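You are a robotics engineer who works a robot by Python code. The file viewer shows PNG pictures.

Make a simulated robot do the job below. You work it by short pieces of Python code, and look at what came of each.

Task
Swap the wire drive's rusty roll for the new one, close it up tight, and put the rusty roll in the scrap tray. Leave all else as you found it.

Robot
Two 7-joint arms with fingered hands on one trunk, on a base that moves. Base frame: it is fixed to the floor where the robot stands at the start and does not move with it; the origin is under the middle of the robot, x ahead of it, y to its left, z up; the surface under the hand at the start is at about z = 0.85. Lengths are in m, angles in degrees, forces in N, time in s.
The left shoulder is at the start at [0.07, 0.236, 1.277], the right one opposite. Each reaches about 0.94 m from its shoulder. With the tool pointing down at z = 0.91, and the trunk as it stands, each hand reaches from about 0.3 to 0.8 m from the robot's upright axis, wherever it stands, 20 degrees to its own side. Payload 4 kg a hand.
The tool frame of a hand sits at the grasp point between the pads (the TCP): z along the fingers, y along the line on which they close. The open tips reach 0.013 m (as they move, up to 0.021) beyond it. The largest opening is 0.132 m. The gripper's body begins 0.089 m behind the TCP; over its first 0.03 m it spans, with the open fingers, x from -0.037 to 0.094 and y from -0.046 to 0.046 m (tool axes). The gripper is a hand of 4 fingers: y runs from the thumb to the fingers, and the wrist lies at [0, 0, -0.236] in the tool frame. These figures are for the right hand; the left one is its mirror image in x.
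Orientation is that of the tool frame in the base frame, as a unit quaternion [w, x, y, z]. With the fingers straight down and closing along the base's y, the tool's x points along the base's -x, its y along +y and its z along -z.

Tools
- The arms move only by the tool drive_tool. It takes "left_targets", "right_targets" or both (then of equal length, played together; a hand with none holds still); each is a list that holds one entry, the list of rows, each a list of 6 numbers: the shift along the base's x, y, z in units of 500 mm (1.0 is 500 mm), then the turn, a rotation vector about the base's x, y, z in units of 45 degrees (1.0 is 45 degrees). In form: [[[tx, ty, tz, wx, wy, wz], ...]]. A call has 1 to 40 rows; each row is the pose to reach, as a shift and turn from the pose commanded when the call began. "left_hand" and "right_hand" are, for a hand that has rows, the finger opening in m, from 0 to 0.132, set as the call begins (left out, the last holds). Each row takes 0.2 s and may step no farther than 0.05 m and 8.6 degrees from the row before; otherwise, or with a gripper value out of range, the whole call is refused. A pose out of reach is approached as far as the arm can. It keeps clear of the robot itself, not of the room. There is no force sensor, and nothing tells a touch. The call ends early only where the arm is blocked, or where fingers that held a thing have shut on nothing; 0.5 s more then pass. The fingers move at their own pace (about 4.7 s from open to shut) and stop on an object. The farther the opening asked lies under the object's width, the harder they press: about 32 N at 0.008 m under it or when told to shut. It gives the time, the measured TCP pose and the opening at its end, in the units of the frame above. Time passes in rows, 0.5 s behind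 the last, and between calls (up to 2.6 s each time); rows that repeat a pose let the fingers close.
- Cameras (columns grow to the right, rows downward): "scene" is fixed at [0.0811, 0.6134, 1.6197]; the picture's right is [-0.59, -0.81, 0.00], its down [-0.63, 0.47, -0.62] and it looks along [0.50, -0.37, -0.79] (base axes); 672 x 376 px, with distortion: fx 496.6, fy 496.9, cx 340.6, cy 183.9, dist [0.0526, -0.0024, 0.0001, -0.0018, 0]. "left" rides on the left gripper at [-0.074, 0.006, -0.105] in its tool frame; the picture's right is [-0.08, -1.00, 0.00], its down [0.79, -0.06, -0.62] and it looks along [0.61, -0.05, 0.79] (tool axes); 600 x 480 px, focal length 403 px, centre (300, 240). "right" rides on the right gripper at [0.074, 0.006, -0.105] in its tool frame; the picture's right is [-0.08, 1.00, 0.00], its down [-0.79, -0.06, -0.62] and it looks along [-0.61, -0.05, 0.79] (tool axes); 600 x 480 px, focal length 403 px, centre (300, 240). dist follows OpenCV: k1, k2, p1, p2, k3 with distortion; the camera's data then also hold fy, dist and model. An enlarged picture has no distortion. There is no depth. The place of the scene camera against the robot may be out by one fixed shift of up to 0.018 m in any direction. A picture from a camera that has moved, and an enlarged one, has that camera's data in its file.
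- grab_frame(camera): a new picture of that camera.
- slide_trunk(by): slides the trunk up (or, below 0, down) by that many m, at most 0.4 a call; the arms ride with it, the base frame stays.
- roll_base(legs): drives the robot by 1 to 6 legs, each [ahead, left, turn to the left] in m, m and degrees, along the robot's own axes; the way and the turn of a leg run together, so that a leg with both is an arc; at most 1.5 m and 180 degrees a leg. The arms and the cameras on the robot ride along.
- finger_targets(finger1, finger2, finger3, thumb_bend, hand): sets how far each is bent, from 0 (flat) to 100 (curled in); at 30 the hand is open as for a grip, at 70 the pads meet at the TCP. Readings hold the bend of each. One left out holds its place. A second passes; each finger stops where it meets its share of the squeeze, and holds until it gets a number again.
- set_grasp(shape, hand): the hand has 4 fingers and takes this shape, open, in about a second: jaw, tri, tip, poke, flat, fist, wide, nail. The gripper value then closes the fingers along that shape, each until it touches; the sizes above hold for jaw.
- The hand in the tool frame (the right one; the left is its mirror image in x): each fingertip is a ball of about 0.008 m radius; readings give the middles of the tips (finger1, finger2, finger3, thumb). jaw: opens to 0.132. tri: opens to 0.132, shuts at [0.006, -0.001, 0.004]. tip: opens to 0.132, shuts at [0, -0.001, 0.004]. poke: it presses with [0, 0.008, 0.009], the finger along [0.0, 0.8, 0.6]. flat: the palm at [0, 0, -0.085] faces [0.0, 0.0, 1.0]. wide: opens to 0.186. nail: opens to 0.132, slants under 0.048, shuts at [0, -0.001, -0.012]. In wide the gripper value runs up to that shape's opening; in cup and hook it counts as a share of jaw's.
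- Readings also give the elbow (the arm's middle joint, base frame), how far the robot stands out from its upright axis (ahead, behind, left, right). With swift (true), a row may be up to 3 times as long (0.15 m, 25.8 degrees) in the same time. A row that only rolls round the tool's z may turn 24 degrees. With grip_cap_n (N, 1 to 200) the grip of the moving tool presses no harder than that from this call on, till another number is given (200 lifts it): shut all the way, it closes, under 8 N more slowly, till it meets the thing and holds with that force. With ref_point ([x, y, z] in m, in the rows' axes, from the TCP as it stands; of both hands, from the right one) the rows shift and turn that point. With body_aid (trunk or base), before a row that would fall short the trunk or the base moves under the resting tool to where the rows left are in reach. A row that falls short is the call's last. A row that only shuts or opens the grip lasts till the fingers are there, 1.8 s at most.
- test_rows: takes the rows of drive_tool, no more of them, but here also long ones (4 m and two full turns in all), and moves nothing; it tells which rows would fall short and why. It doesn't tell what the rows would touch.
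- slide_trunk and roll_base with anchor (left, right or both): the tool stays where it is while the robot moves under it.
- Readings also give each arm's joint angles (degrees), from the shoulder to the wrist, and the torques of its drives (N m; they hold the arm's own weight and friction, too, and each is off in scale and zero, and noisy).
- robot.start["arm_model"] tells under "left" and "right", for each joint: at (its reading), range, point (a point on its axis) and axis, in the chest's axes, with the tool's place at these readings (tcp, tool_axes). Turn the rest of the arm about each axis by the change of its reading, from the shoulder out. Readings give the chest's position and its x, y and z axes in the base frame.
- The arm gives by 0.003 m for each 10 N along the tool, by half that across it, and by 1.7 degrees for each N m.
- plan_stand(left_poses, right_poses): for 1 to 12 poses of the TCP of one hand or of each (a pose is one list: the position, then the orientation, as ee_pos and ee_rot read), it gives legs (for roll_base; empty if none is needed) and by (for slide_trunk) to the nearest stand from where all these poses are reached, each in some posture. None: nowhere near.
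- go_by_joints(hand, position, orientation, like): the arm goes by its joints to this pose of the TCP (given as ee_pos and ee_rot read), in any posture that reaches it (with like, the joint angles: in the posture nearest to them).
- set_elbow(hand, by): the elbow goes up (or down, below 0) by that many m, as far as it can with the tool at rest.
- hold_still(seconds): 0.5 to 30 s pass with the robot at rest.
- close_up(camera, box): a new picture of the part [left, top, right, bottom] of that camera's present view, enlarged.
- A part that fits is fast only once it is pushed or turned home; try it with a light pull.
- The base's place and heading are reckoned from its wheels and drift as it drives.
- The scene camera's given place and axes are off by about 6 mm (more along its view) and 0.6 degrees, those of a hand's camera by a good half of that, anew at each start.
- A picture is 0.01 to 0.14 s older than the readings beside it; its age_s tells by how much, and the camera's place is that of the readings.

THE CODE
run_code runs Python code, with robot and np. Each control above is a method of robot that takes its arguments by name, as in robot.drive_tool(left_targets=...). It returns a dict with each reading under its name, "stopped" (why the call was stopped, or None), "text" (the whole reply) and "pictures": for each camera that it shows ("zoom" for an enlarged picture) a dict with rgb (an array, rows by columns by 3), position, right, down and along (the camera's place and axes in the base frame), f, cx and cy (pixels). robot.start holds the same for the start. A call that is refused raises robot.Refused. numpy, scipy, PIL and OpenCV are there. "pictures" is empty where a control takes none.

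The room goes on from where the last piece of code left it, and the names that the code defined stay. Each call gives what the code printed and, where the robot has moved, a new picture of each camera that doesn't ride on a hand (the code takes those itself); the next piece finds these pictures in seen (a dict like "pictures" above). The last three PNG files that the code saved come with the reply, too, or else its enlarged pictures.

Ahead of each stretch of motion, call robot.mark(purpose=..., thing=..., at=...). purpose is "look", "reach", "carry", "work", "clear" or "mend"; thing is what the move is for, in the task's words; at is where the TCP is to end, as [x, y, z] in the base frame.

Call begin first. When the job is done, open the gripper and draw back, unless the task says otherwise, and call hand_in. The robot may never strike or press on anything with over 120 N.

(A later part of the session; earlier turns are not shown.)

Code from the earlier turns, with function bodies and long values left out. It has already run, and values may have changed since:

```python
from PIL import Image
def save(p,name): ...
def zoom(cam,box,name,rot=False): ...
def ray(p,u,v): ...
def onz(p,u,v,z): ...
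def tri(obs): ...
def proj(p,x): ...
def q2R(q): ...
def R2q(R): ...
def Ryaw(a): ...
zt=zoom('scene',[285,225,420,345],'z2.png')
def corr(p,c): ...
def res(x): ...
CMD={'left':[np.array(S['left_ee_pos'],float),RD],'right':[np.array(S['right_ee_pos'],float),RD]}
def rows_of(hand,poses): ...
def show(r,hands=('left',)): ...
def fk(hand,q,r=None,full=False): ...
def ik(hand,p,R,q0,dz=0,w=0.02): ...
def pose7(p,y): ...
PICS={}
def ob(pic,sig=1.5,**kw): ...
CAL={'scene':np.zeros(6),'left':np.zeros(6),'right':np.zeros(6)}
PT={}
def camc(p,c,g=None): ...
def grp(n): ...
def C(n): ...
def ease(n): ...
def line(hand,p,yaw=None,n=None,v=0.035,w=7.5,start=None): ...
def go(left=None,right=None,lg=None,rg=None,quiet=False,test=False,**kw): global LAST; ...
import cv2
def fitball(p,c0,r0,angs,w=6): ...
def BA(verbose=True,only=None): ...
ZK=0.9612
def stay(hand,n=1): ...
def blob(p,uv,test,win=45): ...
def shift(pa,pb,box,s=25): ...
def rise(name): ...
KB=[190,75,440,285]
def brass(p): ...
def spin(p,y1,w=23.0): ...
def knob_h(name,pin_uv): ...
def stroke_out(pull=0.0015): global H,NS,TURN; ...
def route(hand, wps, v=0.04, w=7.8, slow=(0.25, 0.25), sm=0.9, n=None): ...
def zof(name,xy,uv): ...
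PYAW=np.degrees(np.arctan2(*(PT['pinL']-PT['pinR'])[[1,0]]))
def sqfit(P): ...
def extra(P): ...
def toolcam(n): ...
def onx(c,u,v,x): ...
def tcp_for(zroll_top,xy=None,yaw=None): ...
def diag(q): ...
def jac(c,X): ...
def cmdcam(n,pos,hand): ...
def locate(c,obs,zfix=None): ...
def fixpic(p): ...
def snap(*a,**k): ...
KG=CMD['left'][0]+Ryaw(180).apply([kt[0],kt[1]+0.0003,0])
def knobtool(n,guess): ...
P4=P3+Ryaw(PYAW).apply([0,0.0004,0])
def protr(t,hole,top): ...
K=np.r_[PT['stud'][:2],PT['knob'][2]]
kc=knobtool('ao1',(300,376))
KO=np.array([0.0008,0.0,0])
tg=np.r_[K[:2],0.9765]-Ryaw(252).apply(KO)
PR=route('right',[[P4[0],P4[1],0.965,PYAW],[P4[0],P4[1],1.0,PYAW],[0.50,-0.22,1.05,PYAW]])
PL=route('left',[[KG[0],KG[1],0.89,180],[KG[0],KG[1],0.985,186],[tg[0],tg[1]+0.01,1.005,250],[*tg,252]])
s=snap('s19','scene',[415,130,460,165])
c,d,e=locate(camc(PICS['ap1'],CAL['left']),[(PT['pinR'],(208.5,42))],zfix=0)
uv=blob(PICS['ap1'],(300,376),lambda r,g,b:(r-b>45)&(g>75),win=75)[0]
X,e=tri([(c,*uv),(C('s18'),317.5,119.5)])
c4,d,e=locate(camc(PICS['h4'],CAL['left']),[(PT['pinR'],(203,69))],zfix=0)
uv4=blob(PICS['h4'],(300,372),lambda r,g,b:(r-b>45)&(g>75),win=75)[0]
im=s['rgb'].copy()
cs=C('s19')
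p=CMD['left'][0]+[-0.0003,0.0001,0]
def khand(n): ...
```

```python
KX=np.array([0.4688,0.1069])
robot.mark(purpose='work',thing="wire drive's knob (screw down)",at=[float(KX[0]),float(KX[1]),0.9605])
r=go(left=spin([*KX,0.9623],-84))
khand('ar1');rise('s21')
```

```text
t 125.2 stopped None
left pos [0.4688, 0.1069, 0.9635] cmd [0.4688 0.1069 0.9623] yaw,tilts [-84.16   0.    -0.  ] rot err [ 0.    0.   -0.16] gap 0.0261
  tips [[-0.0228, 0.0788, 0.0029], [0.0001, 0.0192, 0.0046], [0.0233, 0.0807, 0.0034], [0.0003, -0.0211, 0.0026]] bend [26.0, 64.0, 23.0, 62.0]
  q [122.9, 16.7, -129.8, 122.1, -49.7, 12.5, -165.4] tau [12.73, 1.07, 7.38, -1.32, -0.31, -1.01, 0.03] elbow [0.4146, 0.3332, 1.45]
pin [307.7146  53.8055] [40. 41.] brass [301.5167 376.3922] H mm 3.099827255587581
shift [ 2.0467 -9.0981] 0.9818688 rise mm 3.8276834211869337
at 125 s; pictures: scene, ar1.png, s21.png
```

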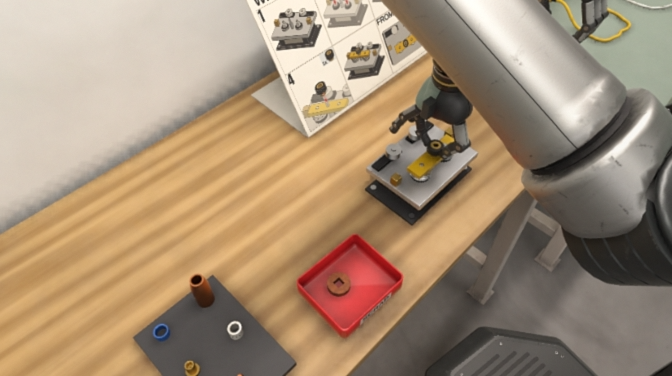

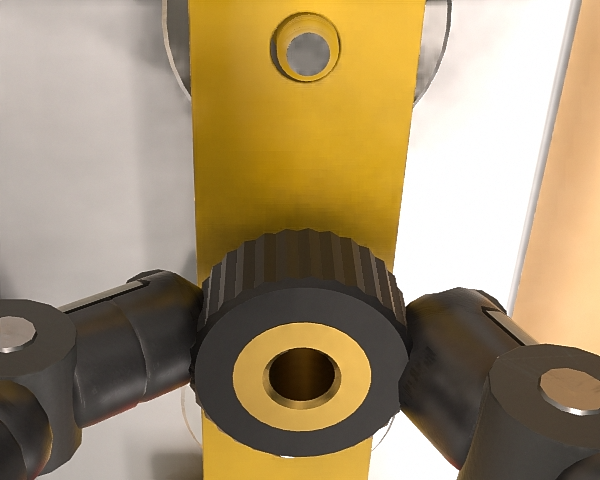

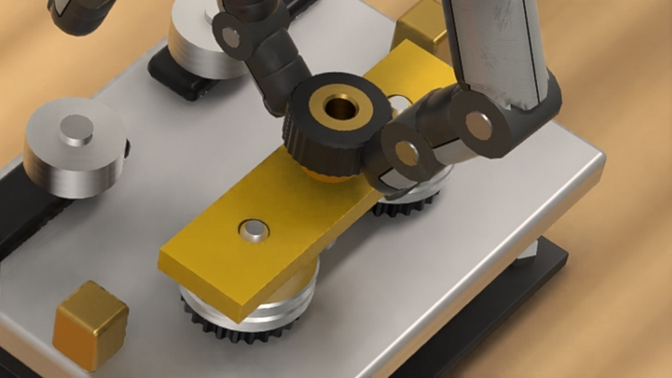

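```python
H=0.00383
for i in range(3):
    go(left=stay('left')+spin([*KX,ZK+H],252),lg=0.038,quiet=True)
    r=go(left=stay('left')+spin([*KX,ZK+H-0.00117-0.0003],-84),lg=0.0)
    h=rise('s22');snap('as%d'%i,'left',KB)
    if abs(h-(H-0.00117))>0.0003: print('unexpected');H=h;break
    H=h
```

```text
t 134.5 stopped None
left pos [0.4692, 0.1067, 0.9633] cmd [0.4688 0.1069 0.9636] yaw,tilts [-84.25   0.01   0.16] rot err [ 0.16  0.01 -0.25] gap 0.0242
  tips [[-0.0225, 0.0815, 0.0038], [-0.0004, 0.019, 0.0043], [0.0227, 0.0838, 0.0022], [0.0006, -0.021, 0.0026]] bend [23.0, 64.0, 19.0, 63.0]
  q [124.0, 15.7, -131.1, 122.4, -48.1, 12.8, -164.6] tau [13.25, 0.64, 9.18, -1.21, -0.16, -0.7, 0.01] elbow [0.4108, 0.3261, 1.4497]
shift [ 1.5076 -6.2742] 0.9723599 rise mm 2.6479998255010075
t 144.0 stopped None
left pos [0.4686, 0.1066, 0.9642] cmd [0.4688 0.1069 0.9624] yaw,tilts [-84.    -0.08   0.09] rot err [ 0.09 -0.08  0.  ] gap 0.0262
  tips [[-0.0227, 0.0781, 0.003], [-0.0001, 0.0189, 0.0038], [0.023, 0.077, 0.0033], [-0.0002, -0.0209, 0.0025]] bend [26.0, 64.0, 27.0, 62.0]
  q [124.4, 15.4, -131.8, 122.4, -47.2, 12.7, -164.5] tau [12.77, 0.74, 9.43, -1.44, -0.09, -0.53, -0.08] elbow [0.4097, 0.3276, 1.4559]
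shift [ 0.8375 -3.5765] 0.9746114 rise mm 1.507531863176735
t 153.4 stopped None
left pos [0.4686, 0.106, 0.9601] cmd [0.4688 0.1069 0.9612] yaw,tilts [-84.16   0.02   0.32] rot err [ 0.32  0.02 -0.16] gap 0.0254
  tips [[-0.0231, 0.0788, 0.0038], [0.0001, 0.0193, 0.0043], [0.0239, 0.0795, 0.004], [0.0001, -0.0207, 0.0033]] bend [25.0, 64.0, 25.0, 62.0]
  q [122.3, 16.6, -129.6, 122.2, -50.1, 11.7, -165.2] tau [13.24, 0.47, 9.42, -1.5, -0.03, -0.52, -0.05] elbow [0.4148, 0.3297, 1.4431]
shift [ 0.2993 -0.8636] 0.97649884 rise mm 0.3724679463835437
at 153 s; pictures: scene, as1.png, s22.png, as2.png
```

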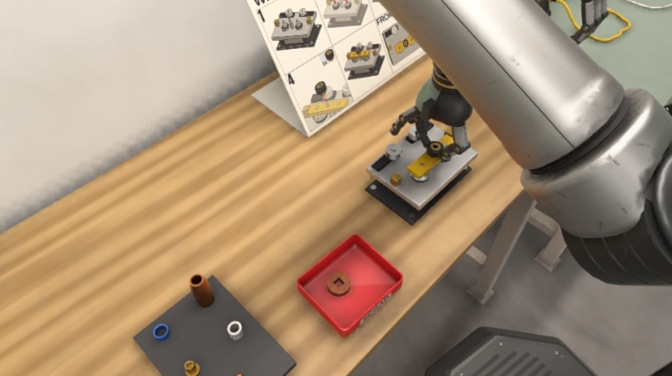

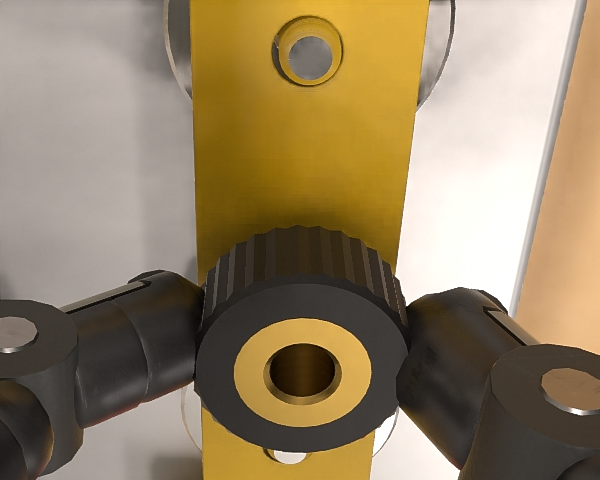

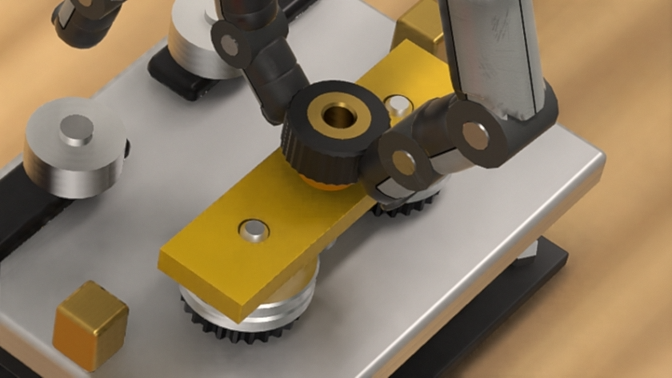

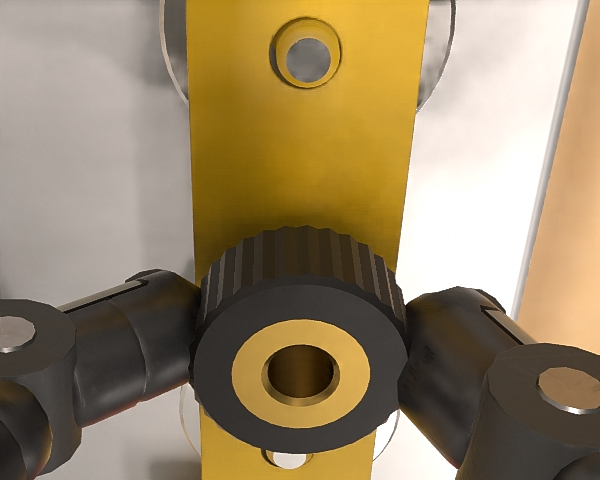

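```python
go(left=stay('left')+spin([*KX,ZK+H],100),lg=0.038,quiet=True)
robot.mark(purpose='work',thing="wire drive's knob (tighten)",at=[float(KX[0]),float(KX[1]),0.961])
r=go(left=stay('left'),lg=0.0)
ZB=[255,165,375,280]
snap('at1','left',ZB)
r=go(left=line('left',[*KX,ZK-0.0002],0,w=14))
snap('au1','left',ZB);rise('s23')
```

```text
t 158.3 stopped None
left pos [0.471, 0.1085, 0.9603] cmd [0.4688 0.1069 0.9616] yaw,tilts [99.98  0.25  0.06] rot err [ 0.06  0.25 -0.02] gap 0.0262
  tips [[-0.0228, 0.0906, -0.003], [-0.0002, 0.0203, 0.0049], [0.0234, 0.093, -0.0036], [-0.0005, -0.0203, 0.003]] bend [14.0, 63.0, 11.0, 63.0]
  q [109.6, 23.9, -114.0, 120.5, -67.4, 7.6, 14.2] tau [13.27, 0.23, 11.56, -0.09, -0.07, 0.04, 0.0] elbow [0.4307, 0.368, 1.3789]
t 160.6 stopped None
left pos [0.4687, 0.1056, 0.9607] cmd [0.4688 0.1069 0.961 ] yaw,tilts [-0.23  0.23  0.46] rot err [ 0.46  0.23 -0.23] gap 0.0256
  tips [[-0.0231, 0.0779, 0.002], [-0.0002, 0.0203, 0.0049], [0.0231, 0.0773, 0.0034], [-0.0005, -0.0203, 0.003]] bend [27.0, 63.0, 26.0, 63.0]
  q [116.3, 20.1, -122.4, 121.2, -58.7, 10.2, -83.5] tau [13.78, 0.4, 8.81, -1.23, -0.67, -0.6, -0.07] elbow [0.4255, 0.3497, 1.4156]
shift [-0.0679 -0.0337] 0.76831746 rise mm 0.007595921603234233
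at 161 s; pictures: scene, at1.png, au1.png, s23.png
```

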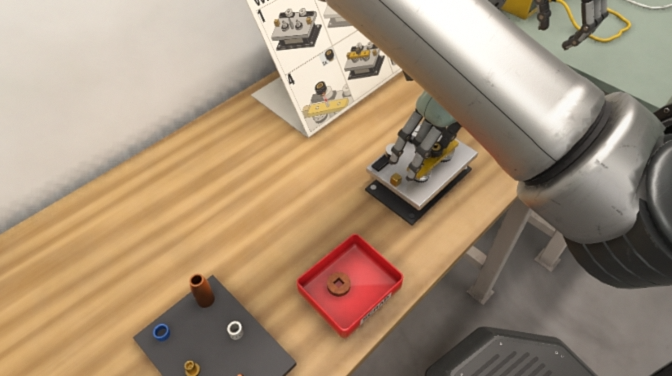

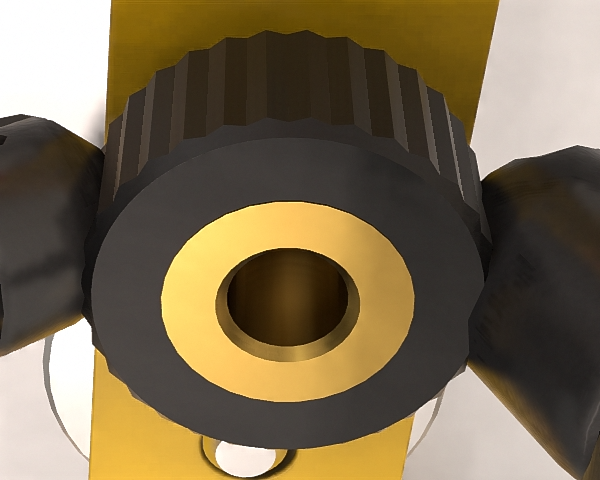

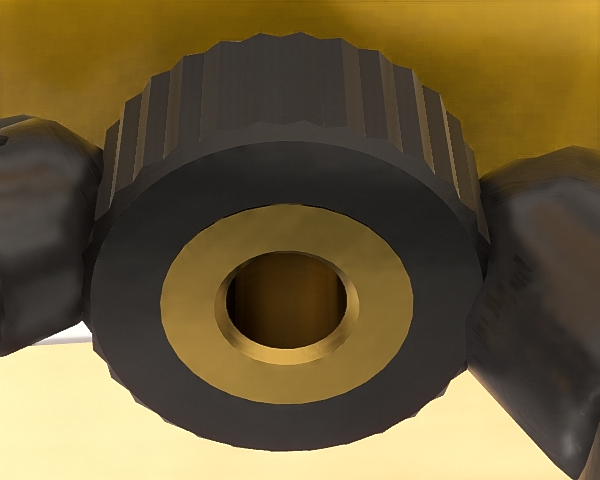

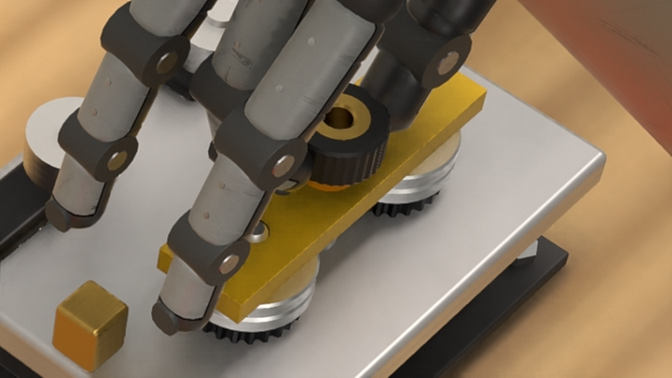

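```python
r=go(left=line('left',CMD['left'][0],-16,n=4))
snap('av1','left',ZB);rise('s24')
```

```text
t 161.7 stopped None
left pos [0.4684, 0.1058, 0.9609] cmd [0.4688 0.1069 0.961 ] yaw,tilts [-16.1    0.16   0.49] rot err [ 0.49  0.16 -0.1 ] gap 0.0256
  tips [[-0.0231, 0.0779, 0.002], [-0.0002, 0.0203, 0.0049], [0.0231, 0.0773, 0.0034], [-0.0005, -0.0203, 0.003]] bend [27.0, 63.0, 26.0, 63.0]
  q [117.2, 19.7, -123.4, 121.4, -57.6, 10.4, -99.0] tau [14.14, 0.9, 9.17, -1.45, -0.82, -0.69, -0.08] elbow [0.4219, 0.3486, 1.4212]
shift [-0.173   0.0269] 0.9760057 rise mm -0.02582888038170333
at 162 s; pictures: scene, av1.png, s24.png
```

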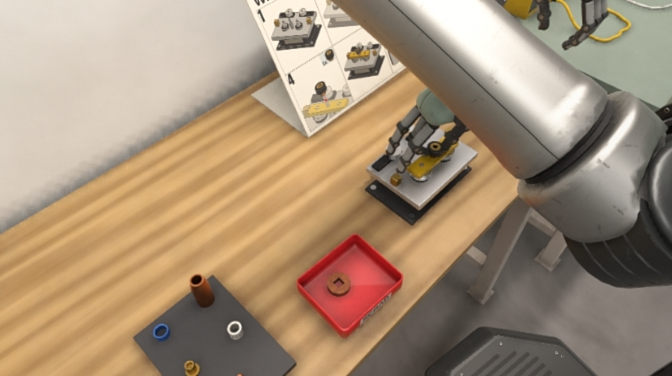

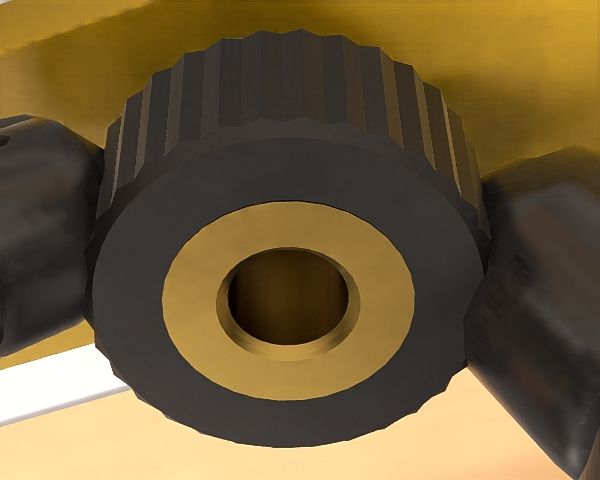

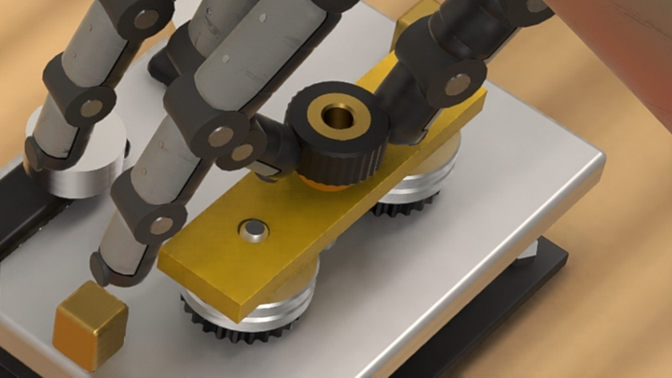

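```python
r=go(left=line('left',CMD['left'][0],-44,n=6))
snap('aw1','left',ZB);rise('s25')
```

```text
t 163.1 stopped None
left pos [0.4668, 0.1064, 0.9606] cmd [0.4688 0.1069 0.961 ] yaw,tilts [-43.8    0.19   0.45] rot err [0.45 0.19 0.21] gap 0.0256
  tips [[-0.0231, 0.0779, 0.002], [-0.0002, 0.0203, 0.0049], [0.0231, 0.0773, 0.0034], [-0.0005, -0.0203, 0.003]] bend [27.0, 63.0, 26.0, 63.0]
  q [119.2, 18.4, -126.1, 121.7, -54.5, 11.0, -125.9] tau [14.23, 0.83, 9.3, -1.8, -0.32, -1.22, -0.14] elbow [0.418, 0.3399, 1.4327]
shift [-0.1    0.206] 0.97691786 rise mm -0.09132989267773481
at 163 s; pictures: scene, aw1.png, s25.png
```

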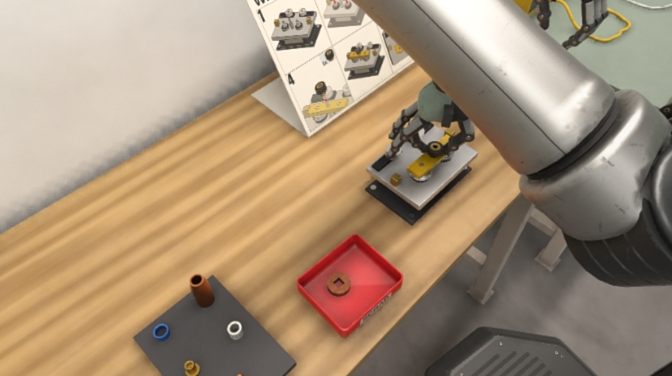

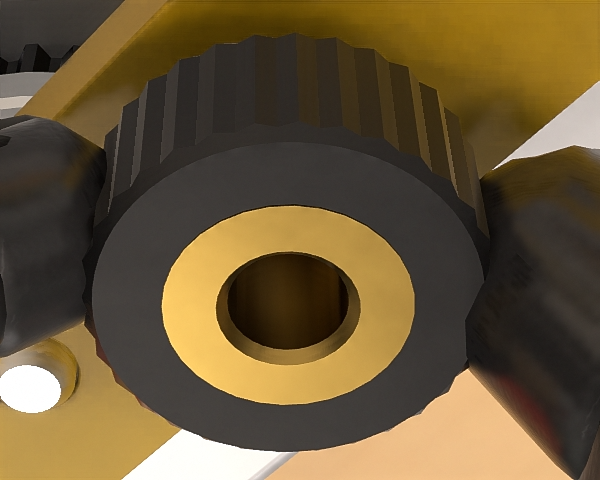

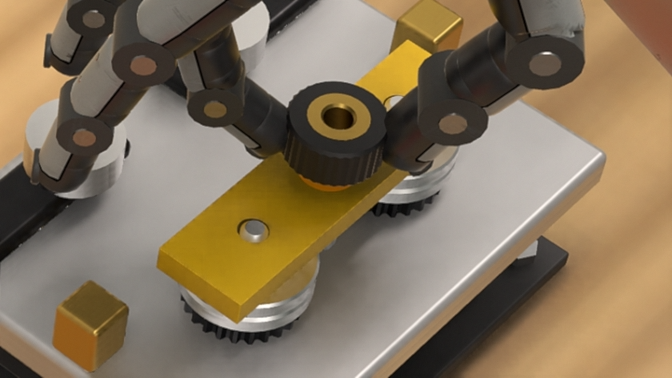

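```python
r=go(left=line('left',CMD['left'][0],-72,n=6))
snap('ax1','left',ZB);rise('s26')
```

```text
t 164.8 stopped None
left pos [0.4667, 0.1067, 0.9605] cmd [0.4688 0.1069 0.961 ] yaw,tilts [-71.45  -0.23   0.12] rot err [ 0.12 -0.23  0.55] gap 0.0255
  tips [[-0.0231, 0.0779, 0.002], [-0.0002, 0.0203, 0.0049], [0.0231, 0.0773, 0.0034], [-0.0005, -0.0203, 0.003]] bend [27.0, 63.0, 26.0, 63.0]
  q [121.3, 17.2, -128.6, 122.2, -51.4, 11.3, -152.9] tau [13.82, 1.07, 8.75, -1.37, -0.41, -1.36, -0.45] elbow [0.4149, 0.3378, 1.4404]
shift [-0.0726  0.3839] 0.9777816 rise mm -0.1603288292062561
at 165 s; pictures: scene, ax1.png, s26.png
```

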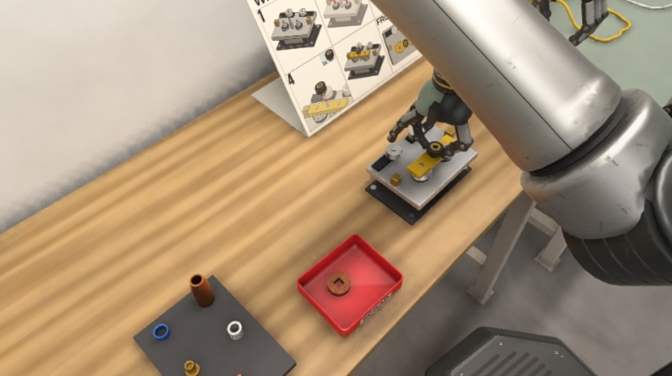

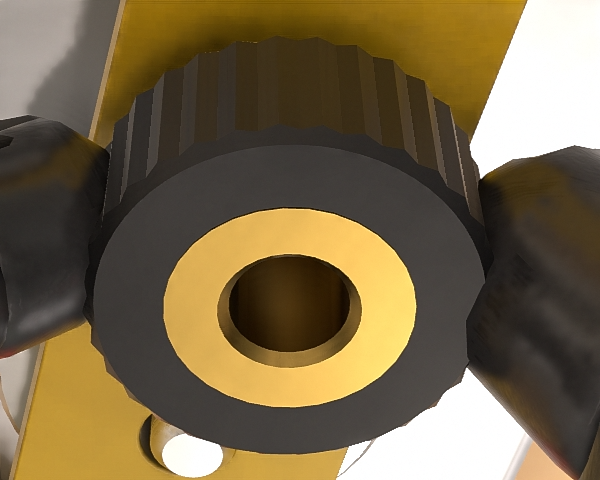

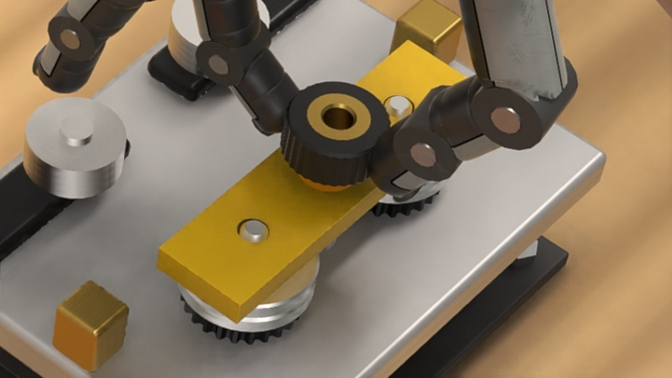

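```python
snap('s27','scene',[422,138,448,160])
r=go(left=line('left',CMD['left'][0],-79,n=3))
snap('ay1','left',ZB);rise('s26');snap('s28','scene',[422,138,448,160])
Image.fromarray(np.vstack([PICS['s27']['rgb'],PICS['s28']['rgb']])).save('ov.png')
Image.fromarray(np.vstack([PICS[n]['rgb'][15:165] for n in('av1','aw1','ax1','ay1')])).save('ov2.png')
```

```text
t 165.8 stopped None
left pos [0.4668, 0.1066, 0.9607] cmd [0.4688 0.1069 0.961 ] yaw,tilts [-78.56   0.27   0.22] rot err [0.22 0.27 0.45] gap 0.0255
  tips [[-0.0231, 0.0779, 0.002], [-0.0002, 0.0203, 0.0049], [0.0231, 0.0773, 0.0034], [-0.0005, -0.0203, 0.003]] bend [27.0, 63.0, 26.0, 63.0]
  q [121.7, 16.9, -129.1, 121.9, -50.8, 12.0, -160.0] tau [13.9, 1.04, 9.06, -1.88, -0.54, -1.12, -0.56] elbow [0.4154, 0.3309, 1.4399]
shift [-0.0464  0.4241] 0.97787887 rise mm -0.17418278821567523
at 166 s; pictures: scene, s28.png, ov.png, ov2.png
```

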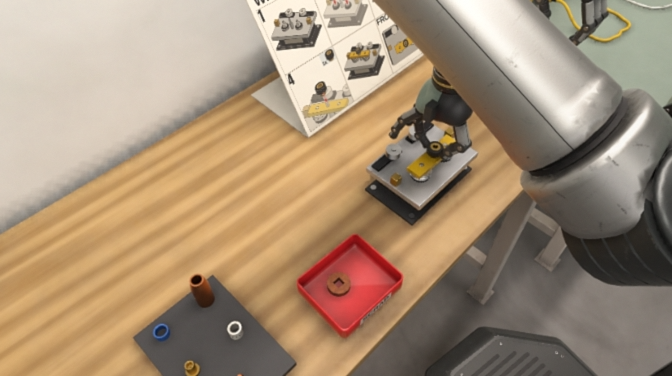

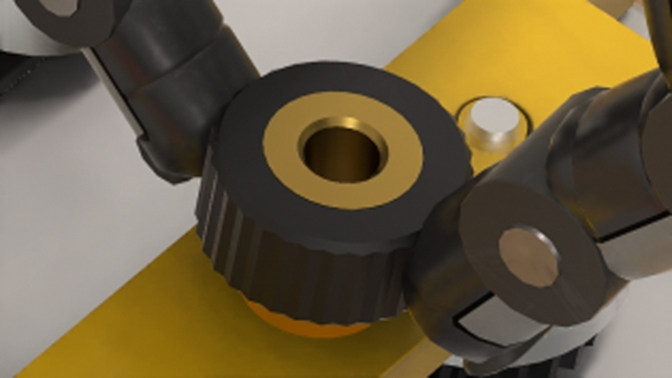

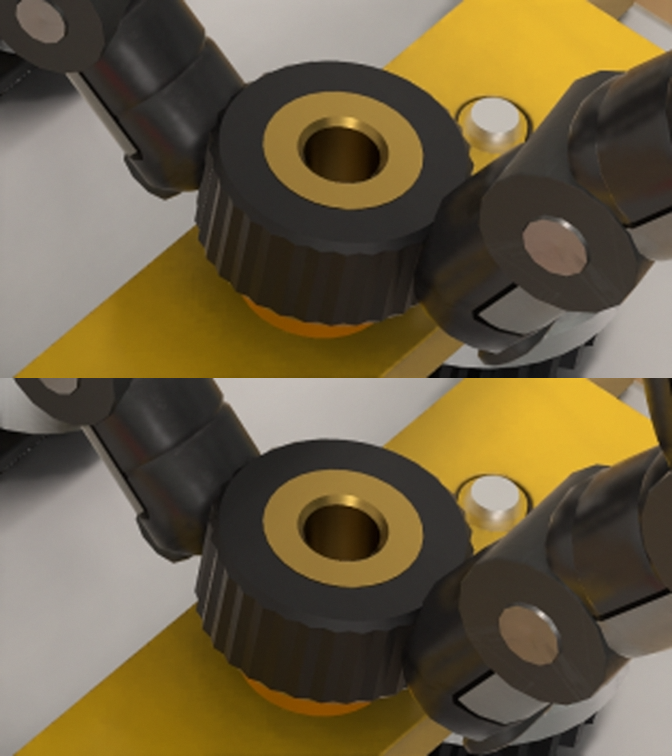

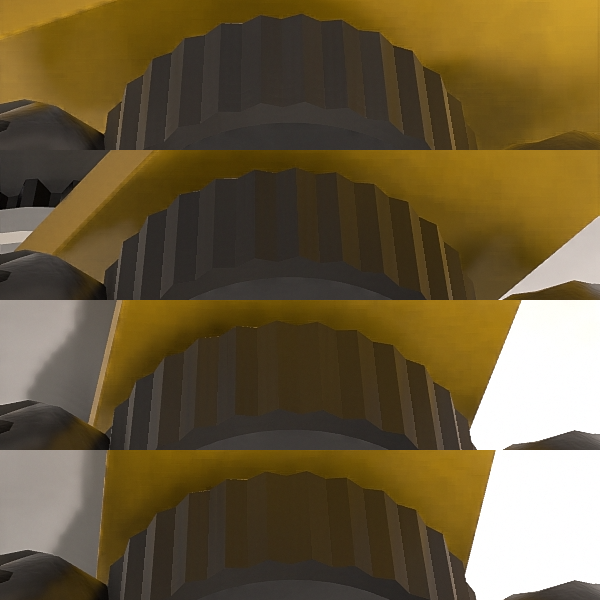

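```python
robot.mark(purpose='clear',thing="wire drive's knob",at=[float(KX[0]),float(KX[1]),1.08])
go(left=stay('left'),lg=0.04,quiet=True)
r=go(left=line('left',[*KX,1.08],n=10),right=line('right',CMD['right'][0]+[0,0,0.03],n=10),lg=0.10,rg=0.10)
snap('s29','scene',[400,128,470,188]);snap('az1');snap('s30','scene',[120,100,500,376])
print('knob',shift(PICS['s1'],PICS['s29'],(305,100,360,145)),'plate',shift(PICS['s1'],PICS['s29'],(150,230,200,285)),shift(PICS['s1'],PICS['s29'],(460,70,500,115)))
s0=robot.start['pictures']['scene'];sN=robot.grab_frame(camera='scene')['pictures']['scene']
print('tray',shift(s0,sN,(335,228,410,285),s=10),'board',shift(s0,sN,(140,268,260,355),s=10),'card',shift(s0,sN,(270,70,340,140),s=10))
```

```text
t 169.7 stopped None
left pos [0.469, 0.108, 1.0786] cmd [0.4688 0.1069 1.08  ] yaw,tilts [-79.13   0.09   0.07] rot err [ 0.07  0.09 -0.13] gap 0.1005
  tips [[-0.0231, 0.1018, -0.0125], [0.0, 0.058, 0.006], [0.0229, 0.1008, -0.0111], [-0.0001, -0.0603, 0.0039]] bend [2.0, 40.0, 2.0, 40.0]
  q [136.0, 21.5, -122.2, 123.0, -56.2, 28.7, -161.1] tau [11.26, 0.31, 8.21, -2.04, -0.05, -0.05, -0.06] elbow [0.3612, 0.3563, 1.5053]
right pos [0.4986, -0.2214, 1.0816] cmd [ 0.5  -0.22  1.08] yaw,tilts [99.08 -0.06  0.25] rot err [ 0.25 -0.06 -0.1 ] gap 0.1004
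  tips [[0.022, 0.0582, 0.0066], [0.0002, 0.058, 0.0064], [-0.0224, 0.0587, 0.0063], [-0.0004, -0.0601, 0.0039]] bend [40.0, 40.0, 40.0, 40.0]
  q [132.9, 45.8, -123.1, 121.8, -74.3, 23.8, -28.2] tau [11.06, -8.0, 6.63, -3.35, -0.6, -0.34, 0.17] elbow [0.3161, -0.4461, 1.4457]
knob (array([-0.0995,  0.1141]), np.float32(0.99490637)) plate (array([-1.1847, -1.7347]), np.float32(0.9919102)) (array([ 0.7031, -0.0523]), np.float32(0.9616631))
tray (array([-0.6592,  0.1532]), np.float32(0.8614286)) board (array([ 0.0009, -0.0035]), np.float32(0.98651356)) card (array([ 0.0062, -0.0034]), np.float32(0.98360133))
at 170 s; pictures: scene, s29.png, az1.png, s30.png
```

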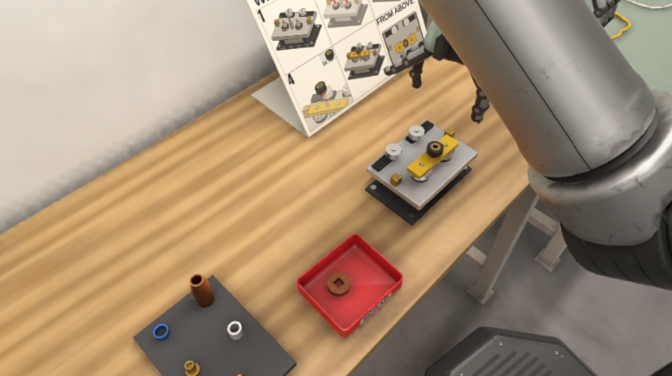

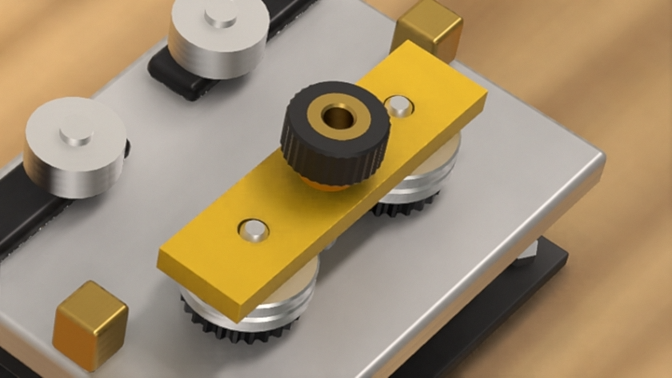

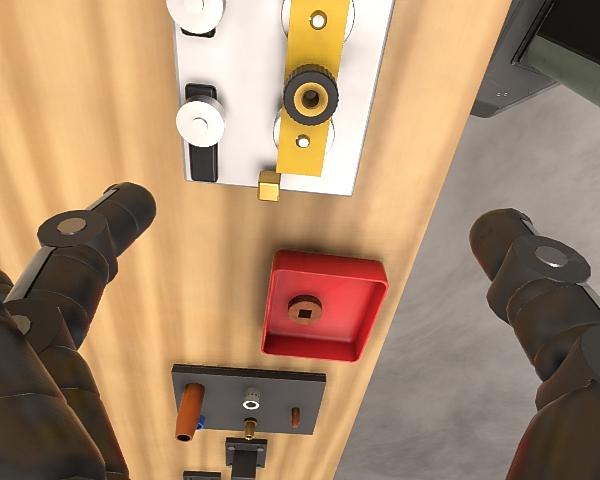

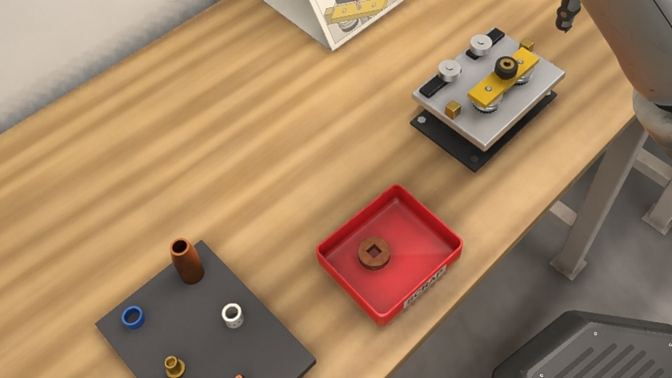

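```python
snap('s31','scene',[422,138,448,160])
Image.fromarray(np.vstack([(np.clip(PICS[n]['rgb'][40:350,170:500].astype(float)*1.8,0,255)).astype(np.uint8) for n in('s28','s31')])).resize((660,1240),Image.BICUBIC).save('ov.png')
print(shift(PICS['s28'],PICS['s31'],(255,80,430,215),s=10),shift(PICS['s28'],PICS['s31'],(235,290,380,345),s=10))
z2=snap('s32','scene',[285,225,420,345]);print('tray',shift(zt,z2,(310,15,380,60),s=12),shift(zt,z2,(150,150,200,215),s=12))
```

```text
(array([-0.0976, -0.7482]), np.float32(0.9870156)) (array([ 1.4383, -0.4498]), np.float32(0.98698646))
tray (array([-1.0333,  0.9413]), np.float32(0.9906976)) (array([-0.7057,  1.0796]), np.float32(0.9150484))
at 170 s; pictures: s31.png, ov.png, s32.png
```

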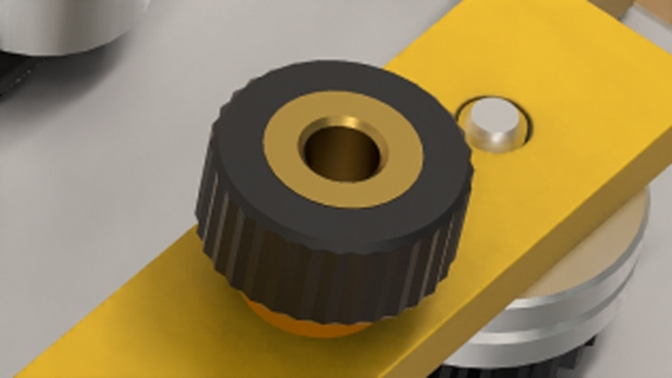

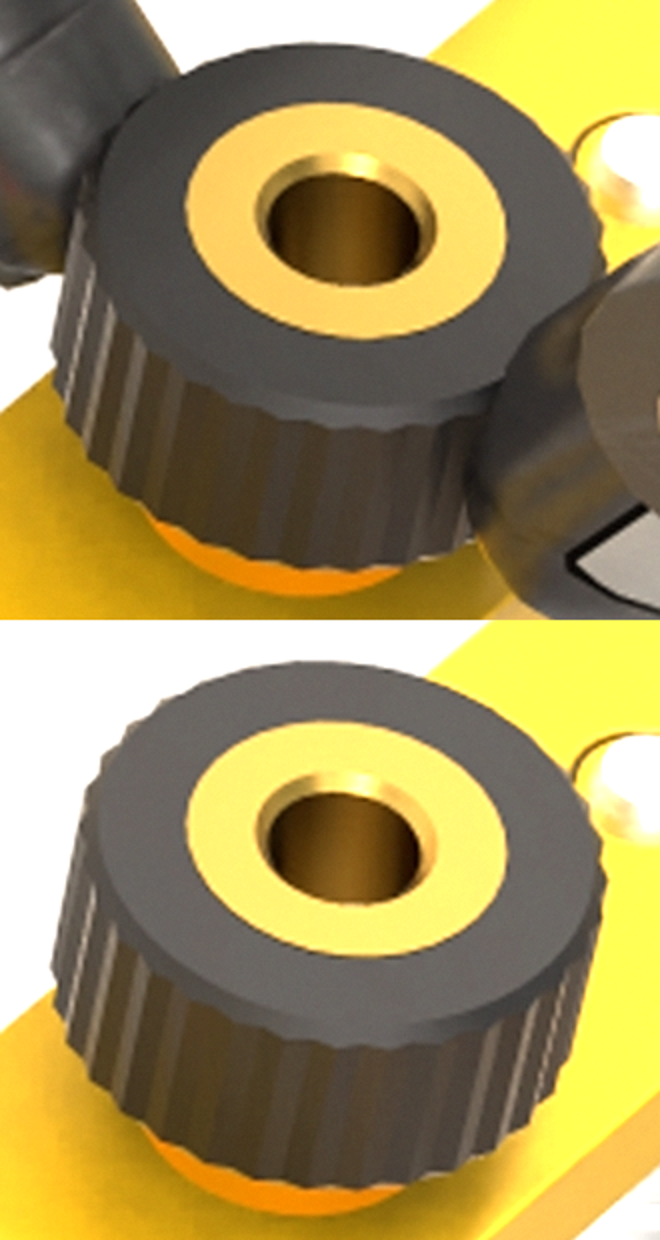

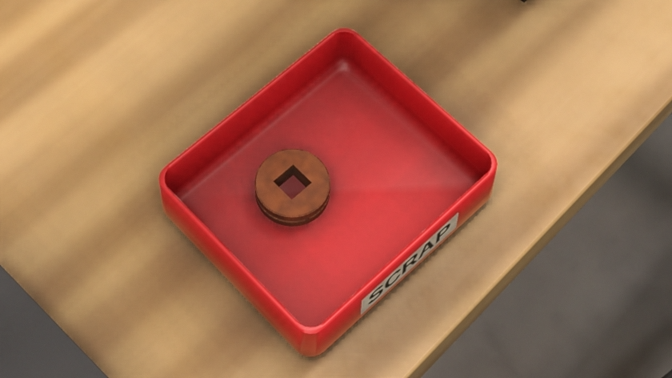

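Request:
hand_in()

```text
Handed in.
```

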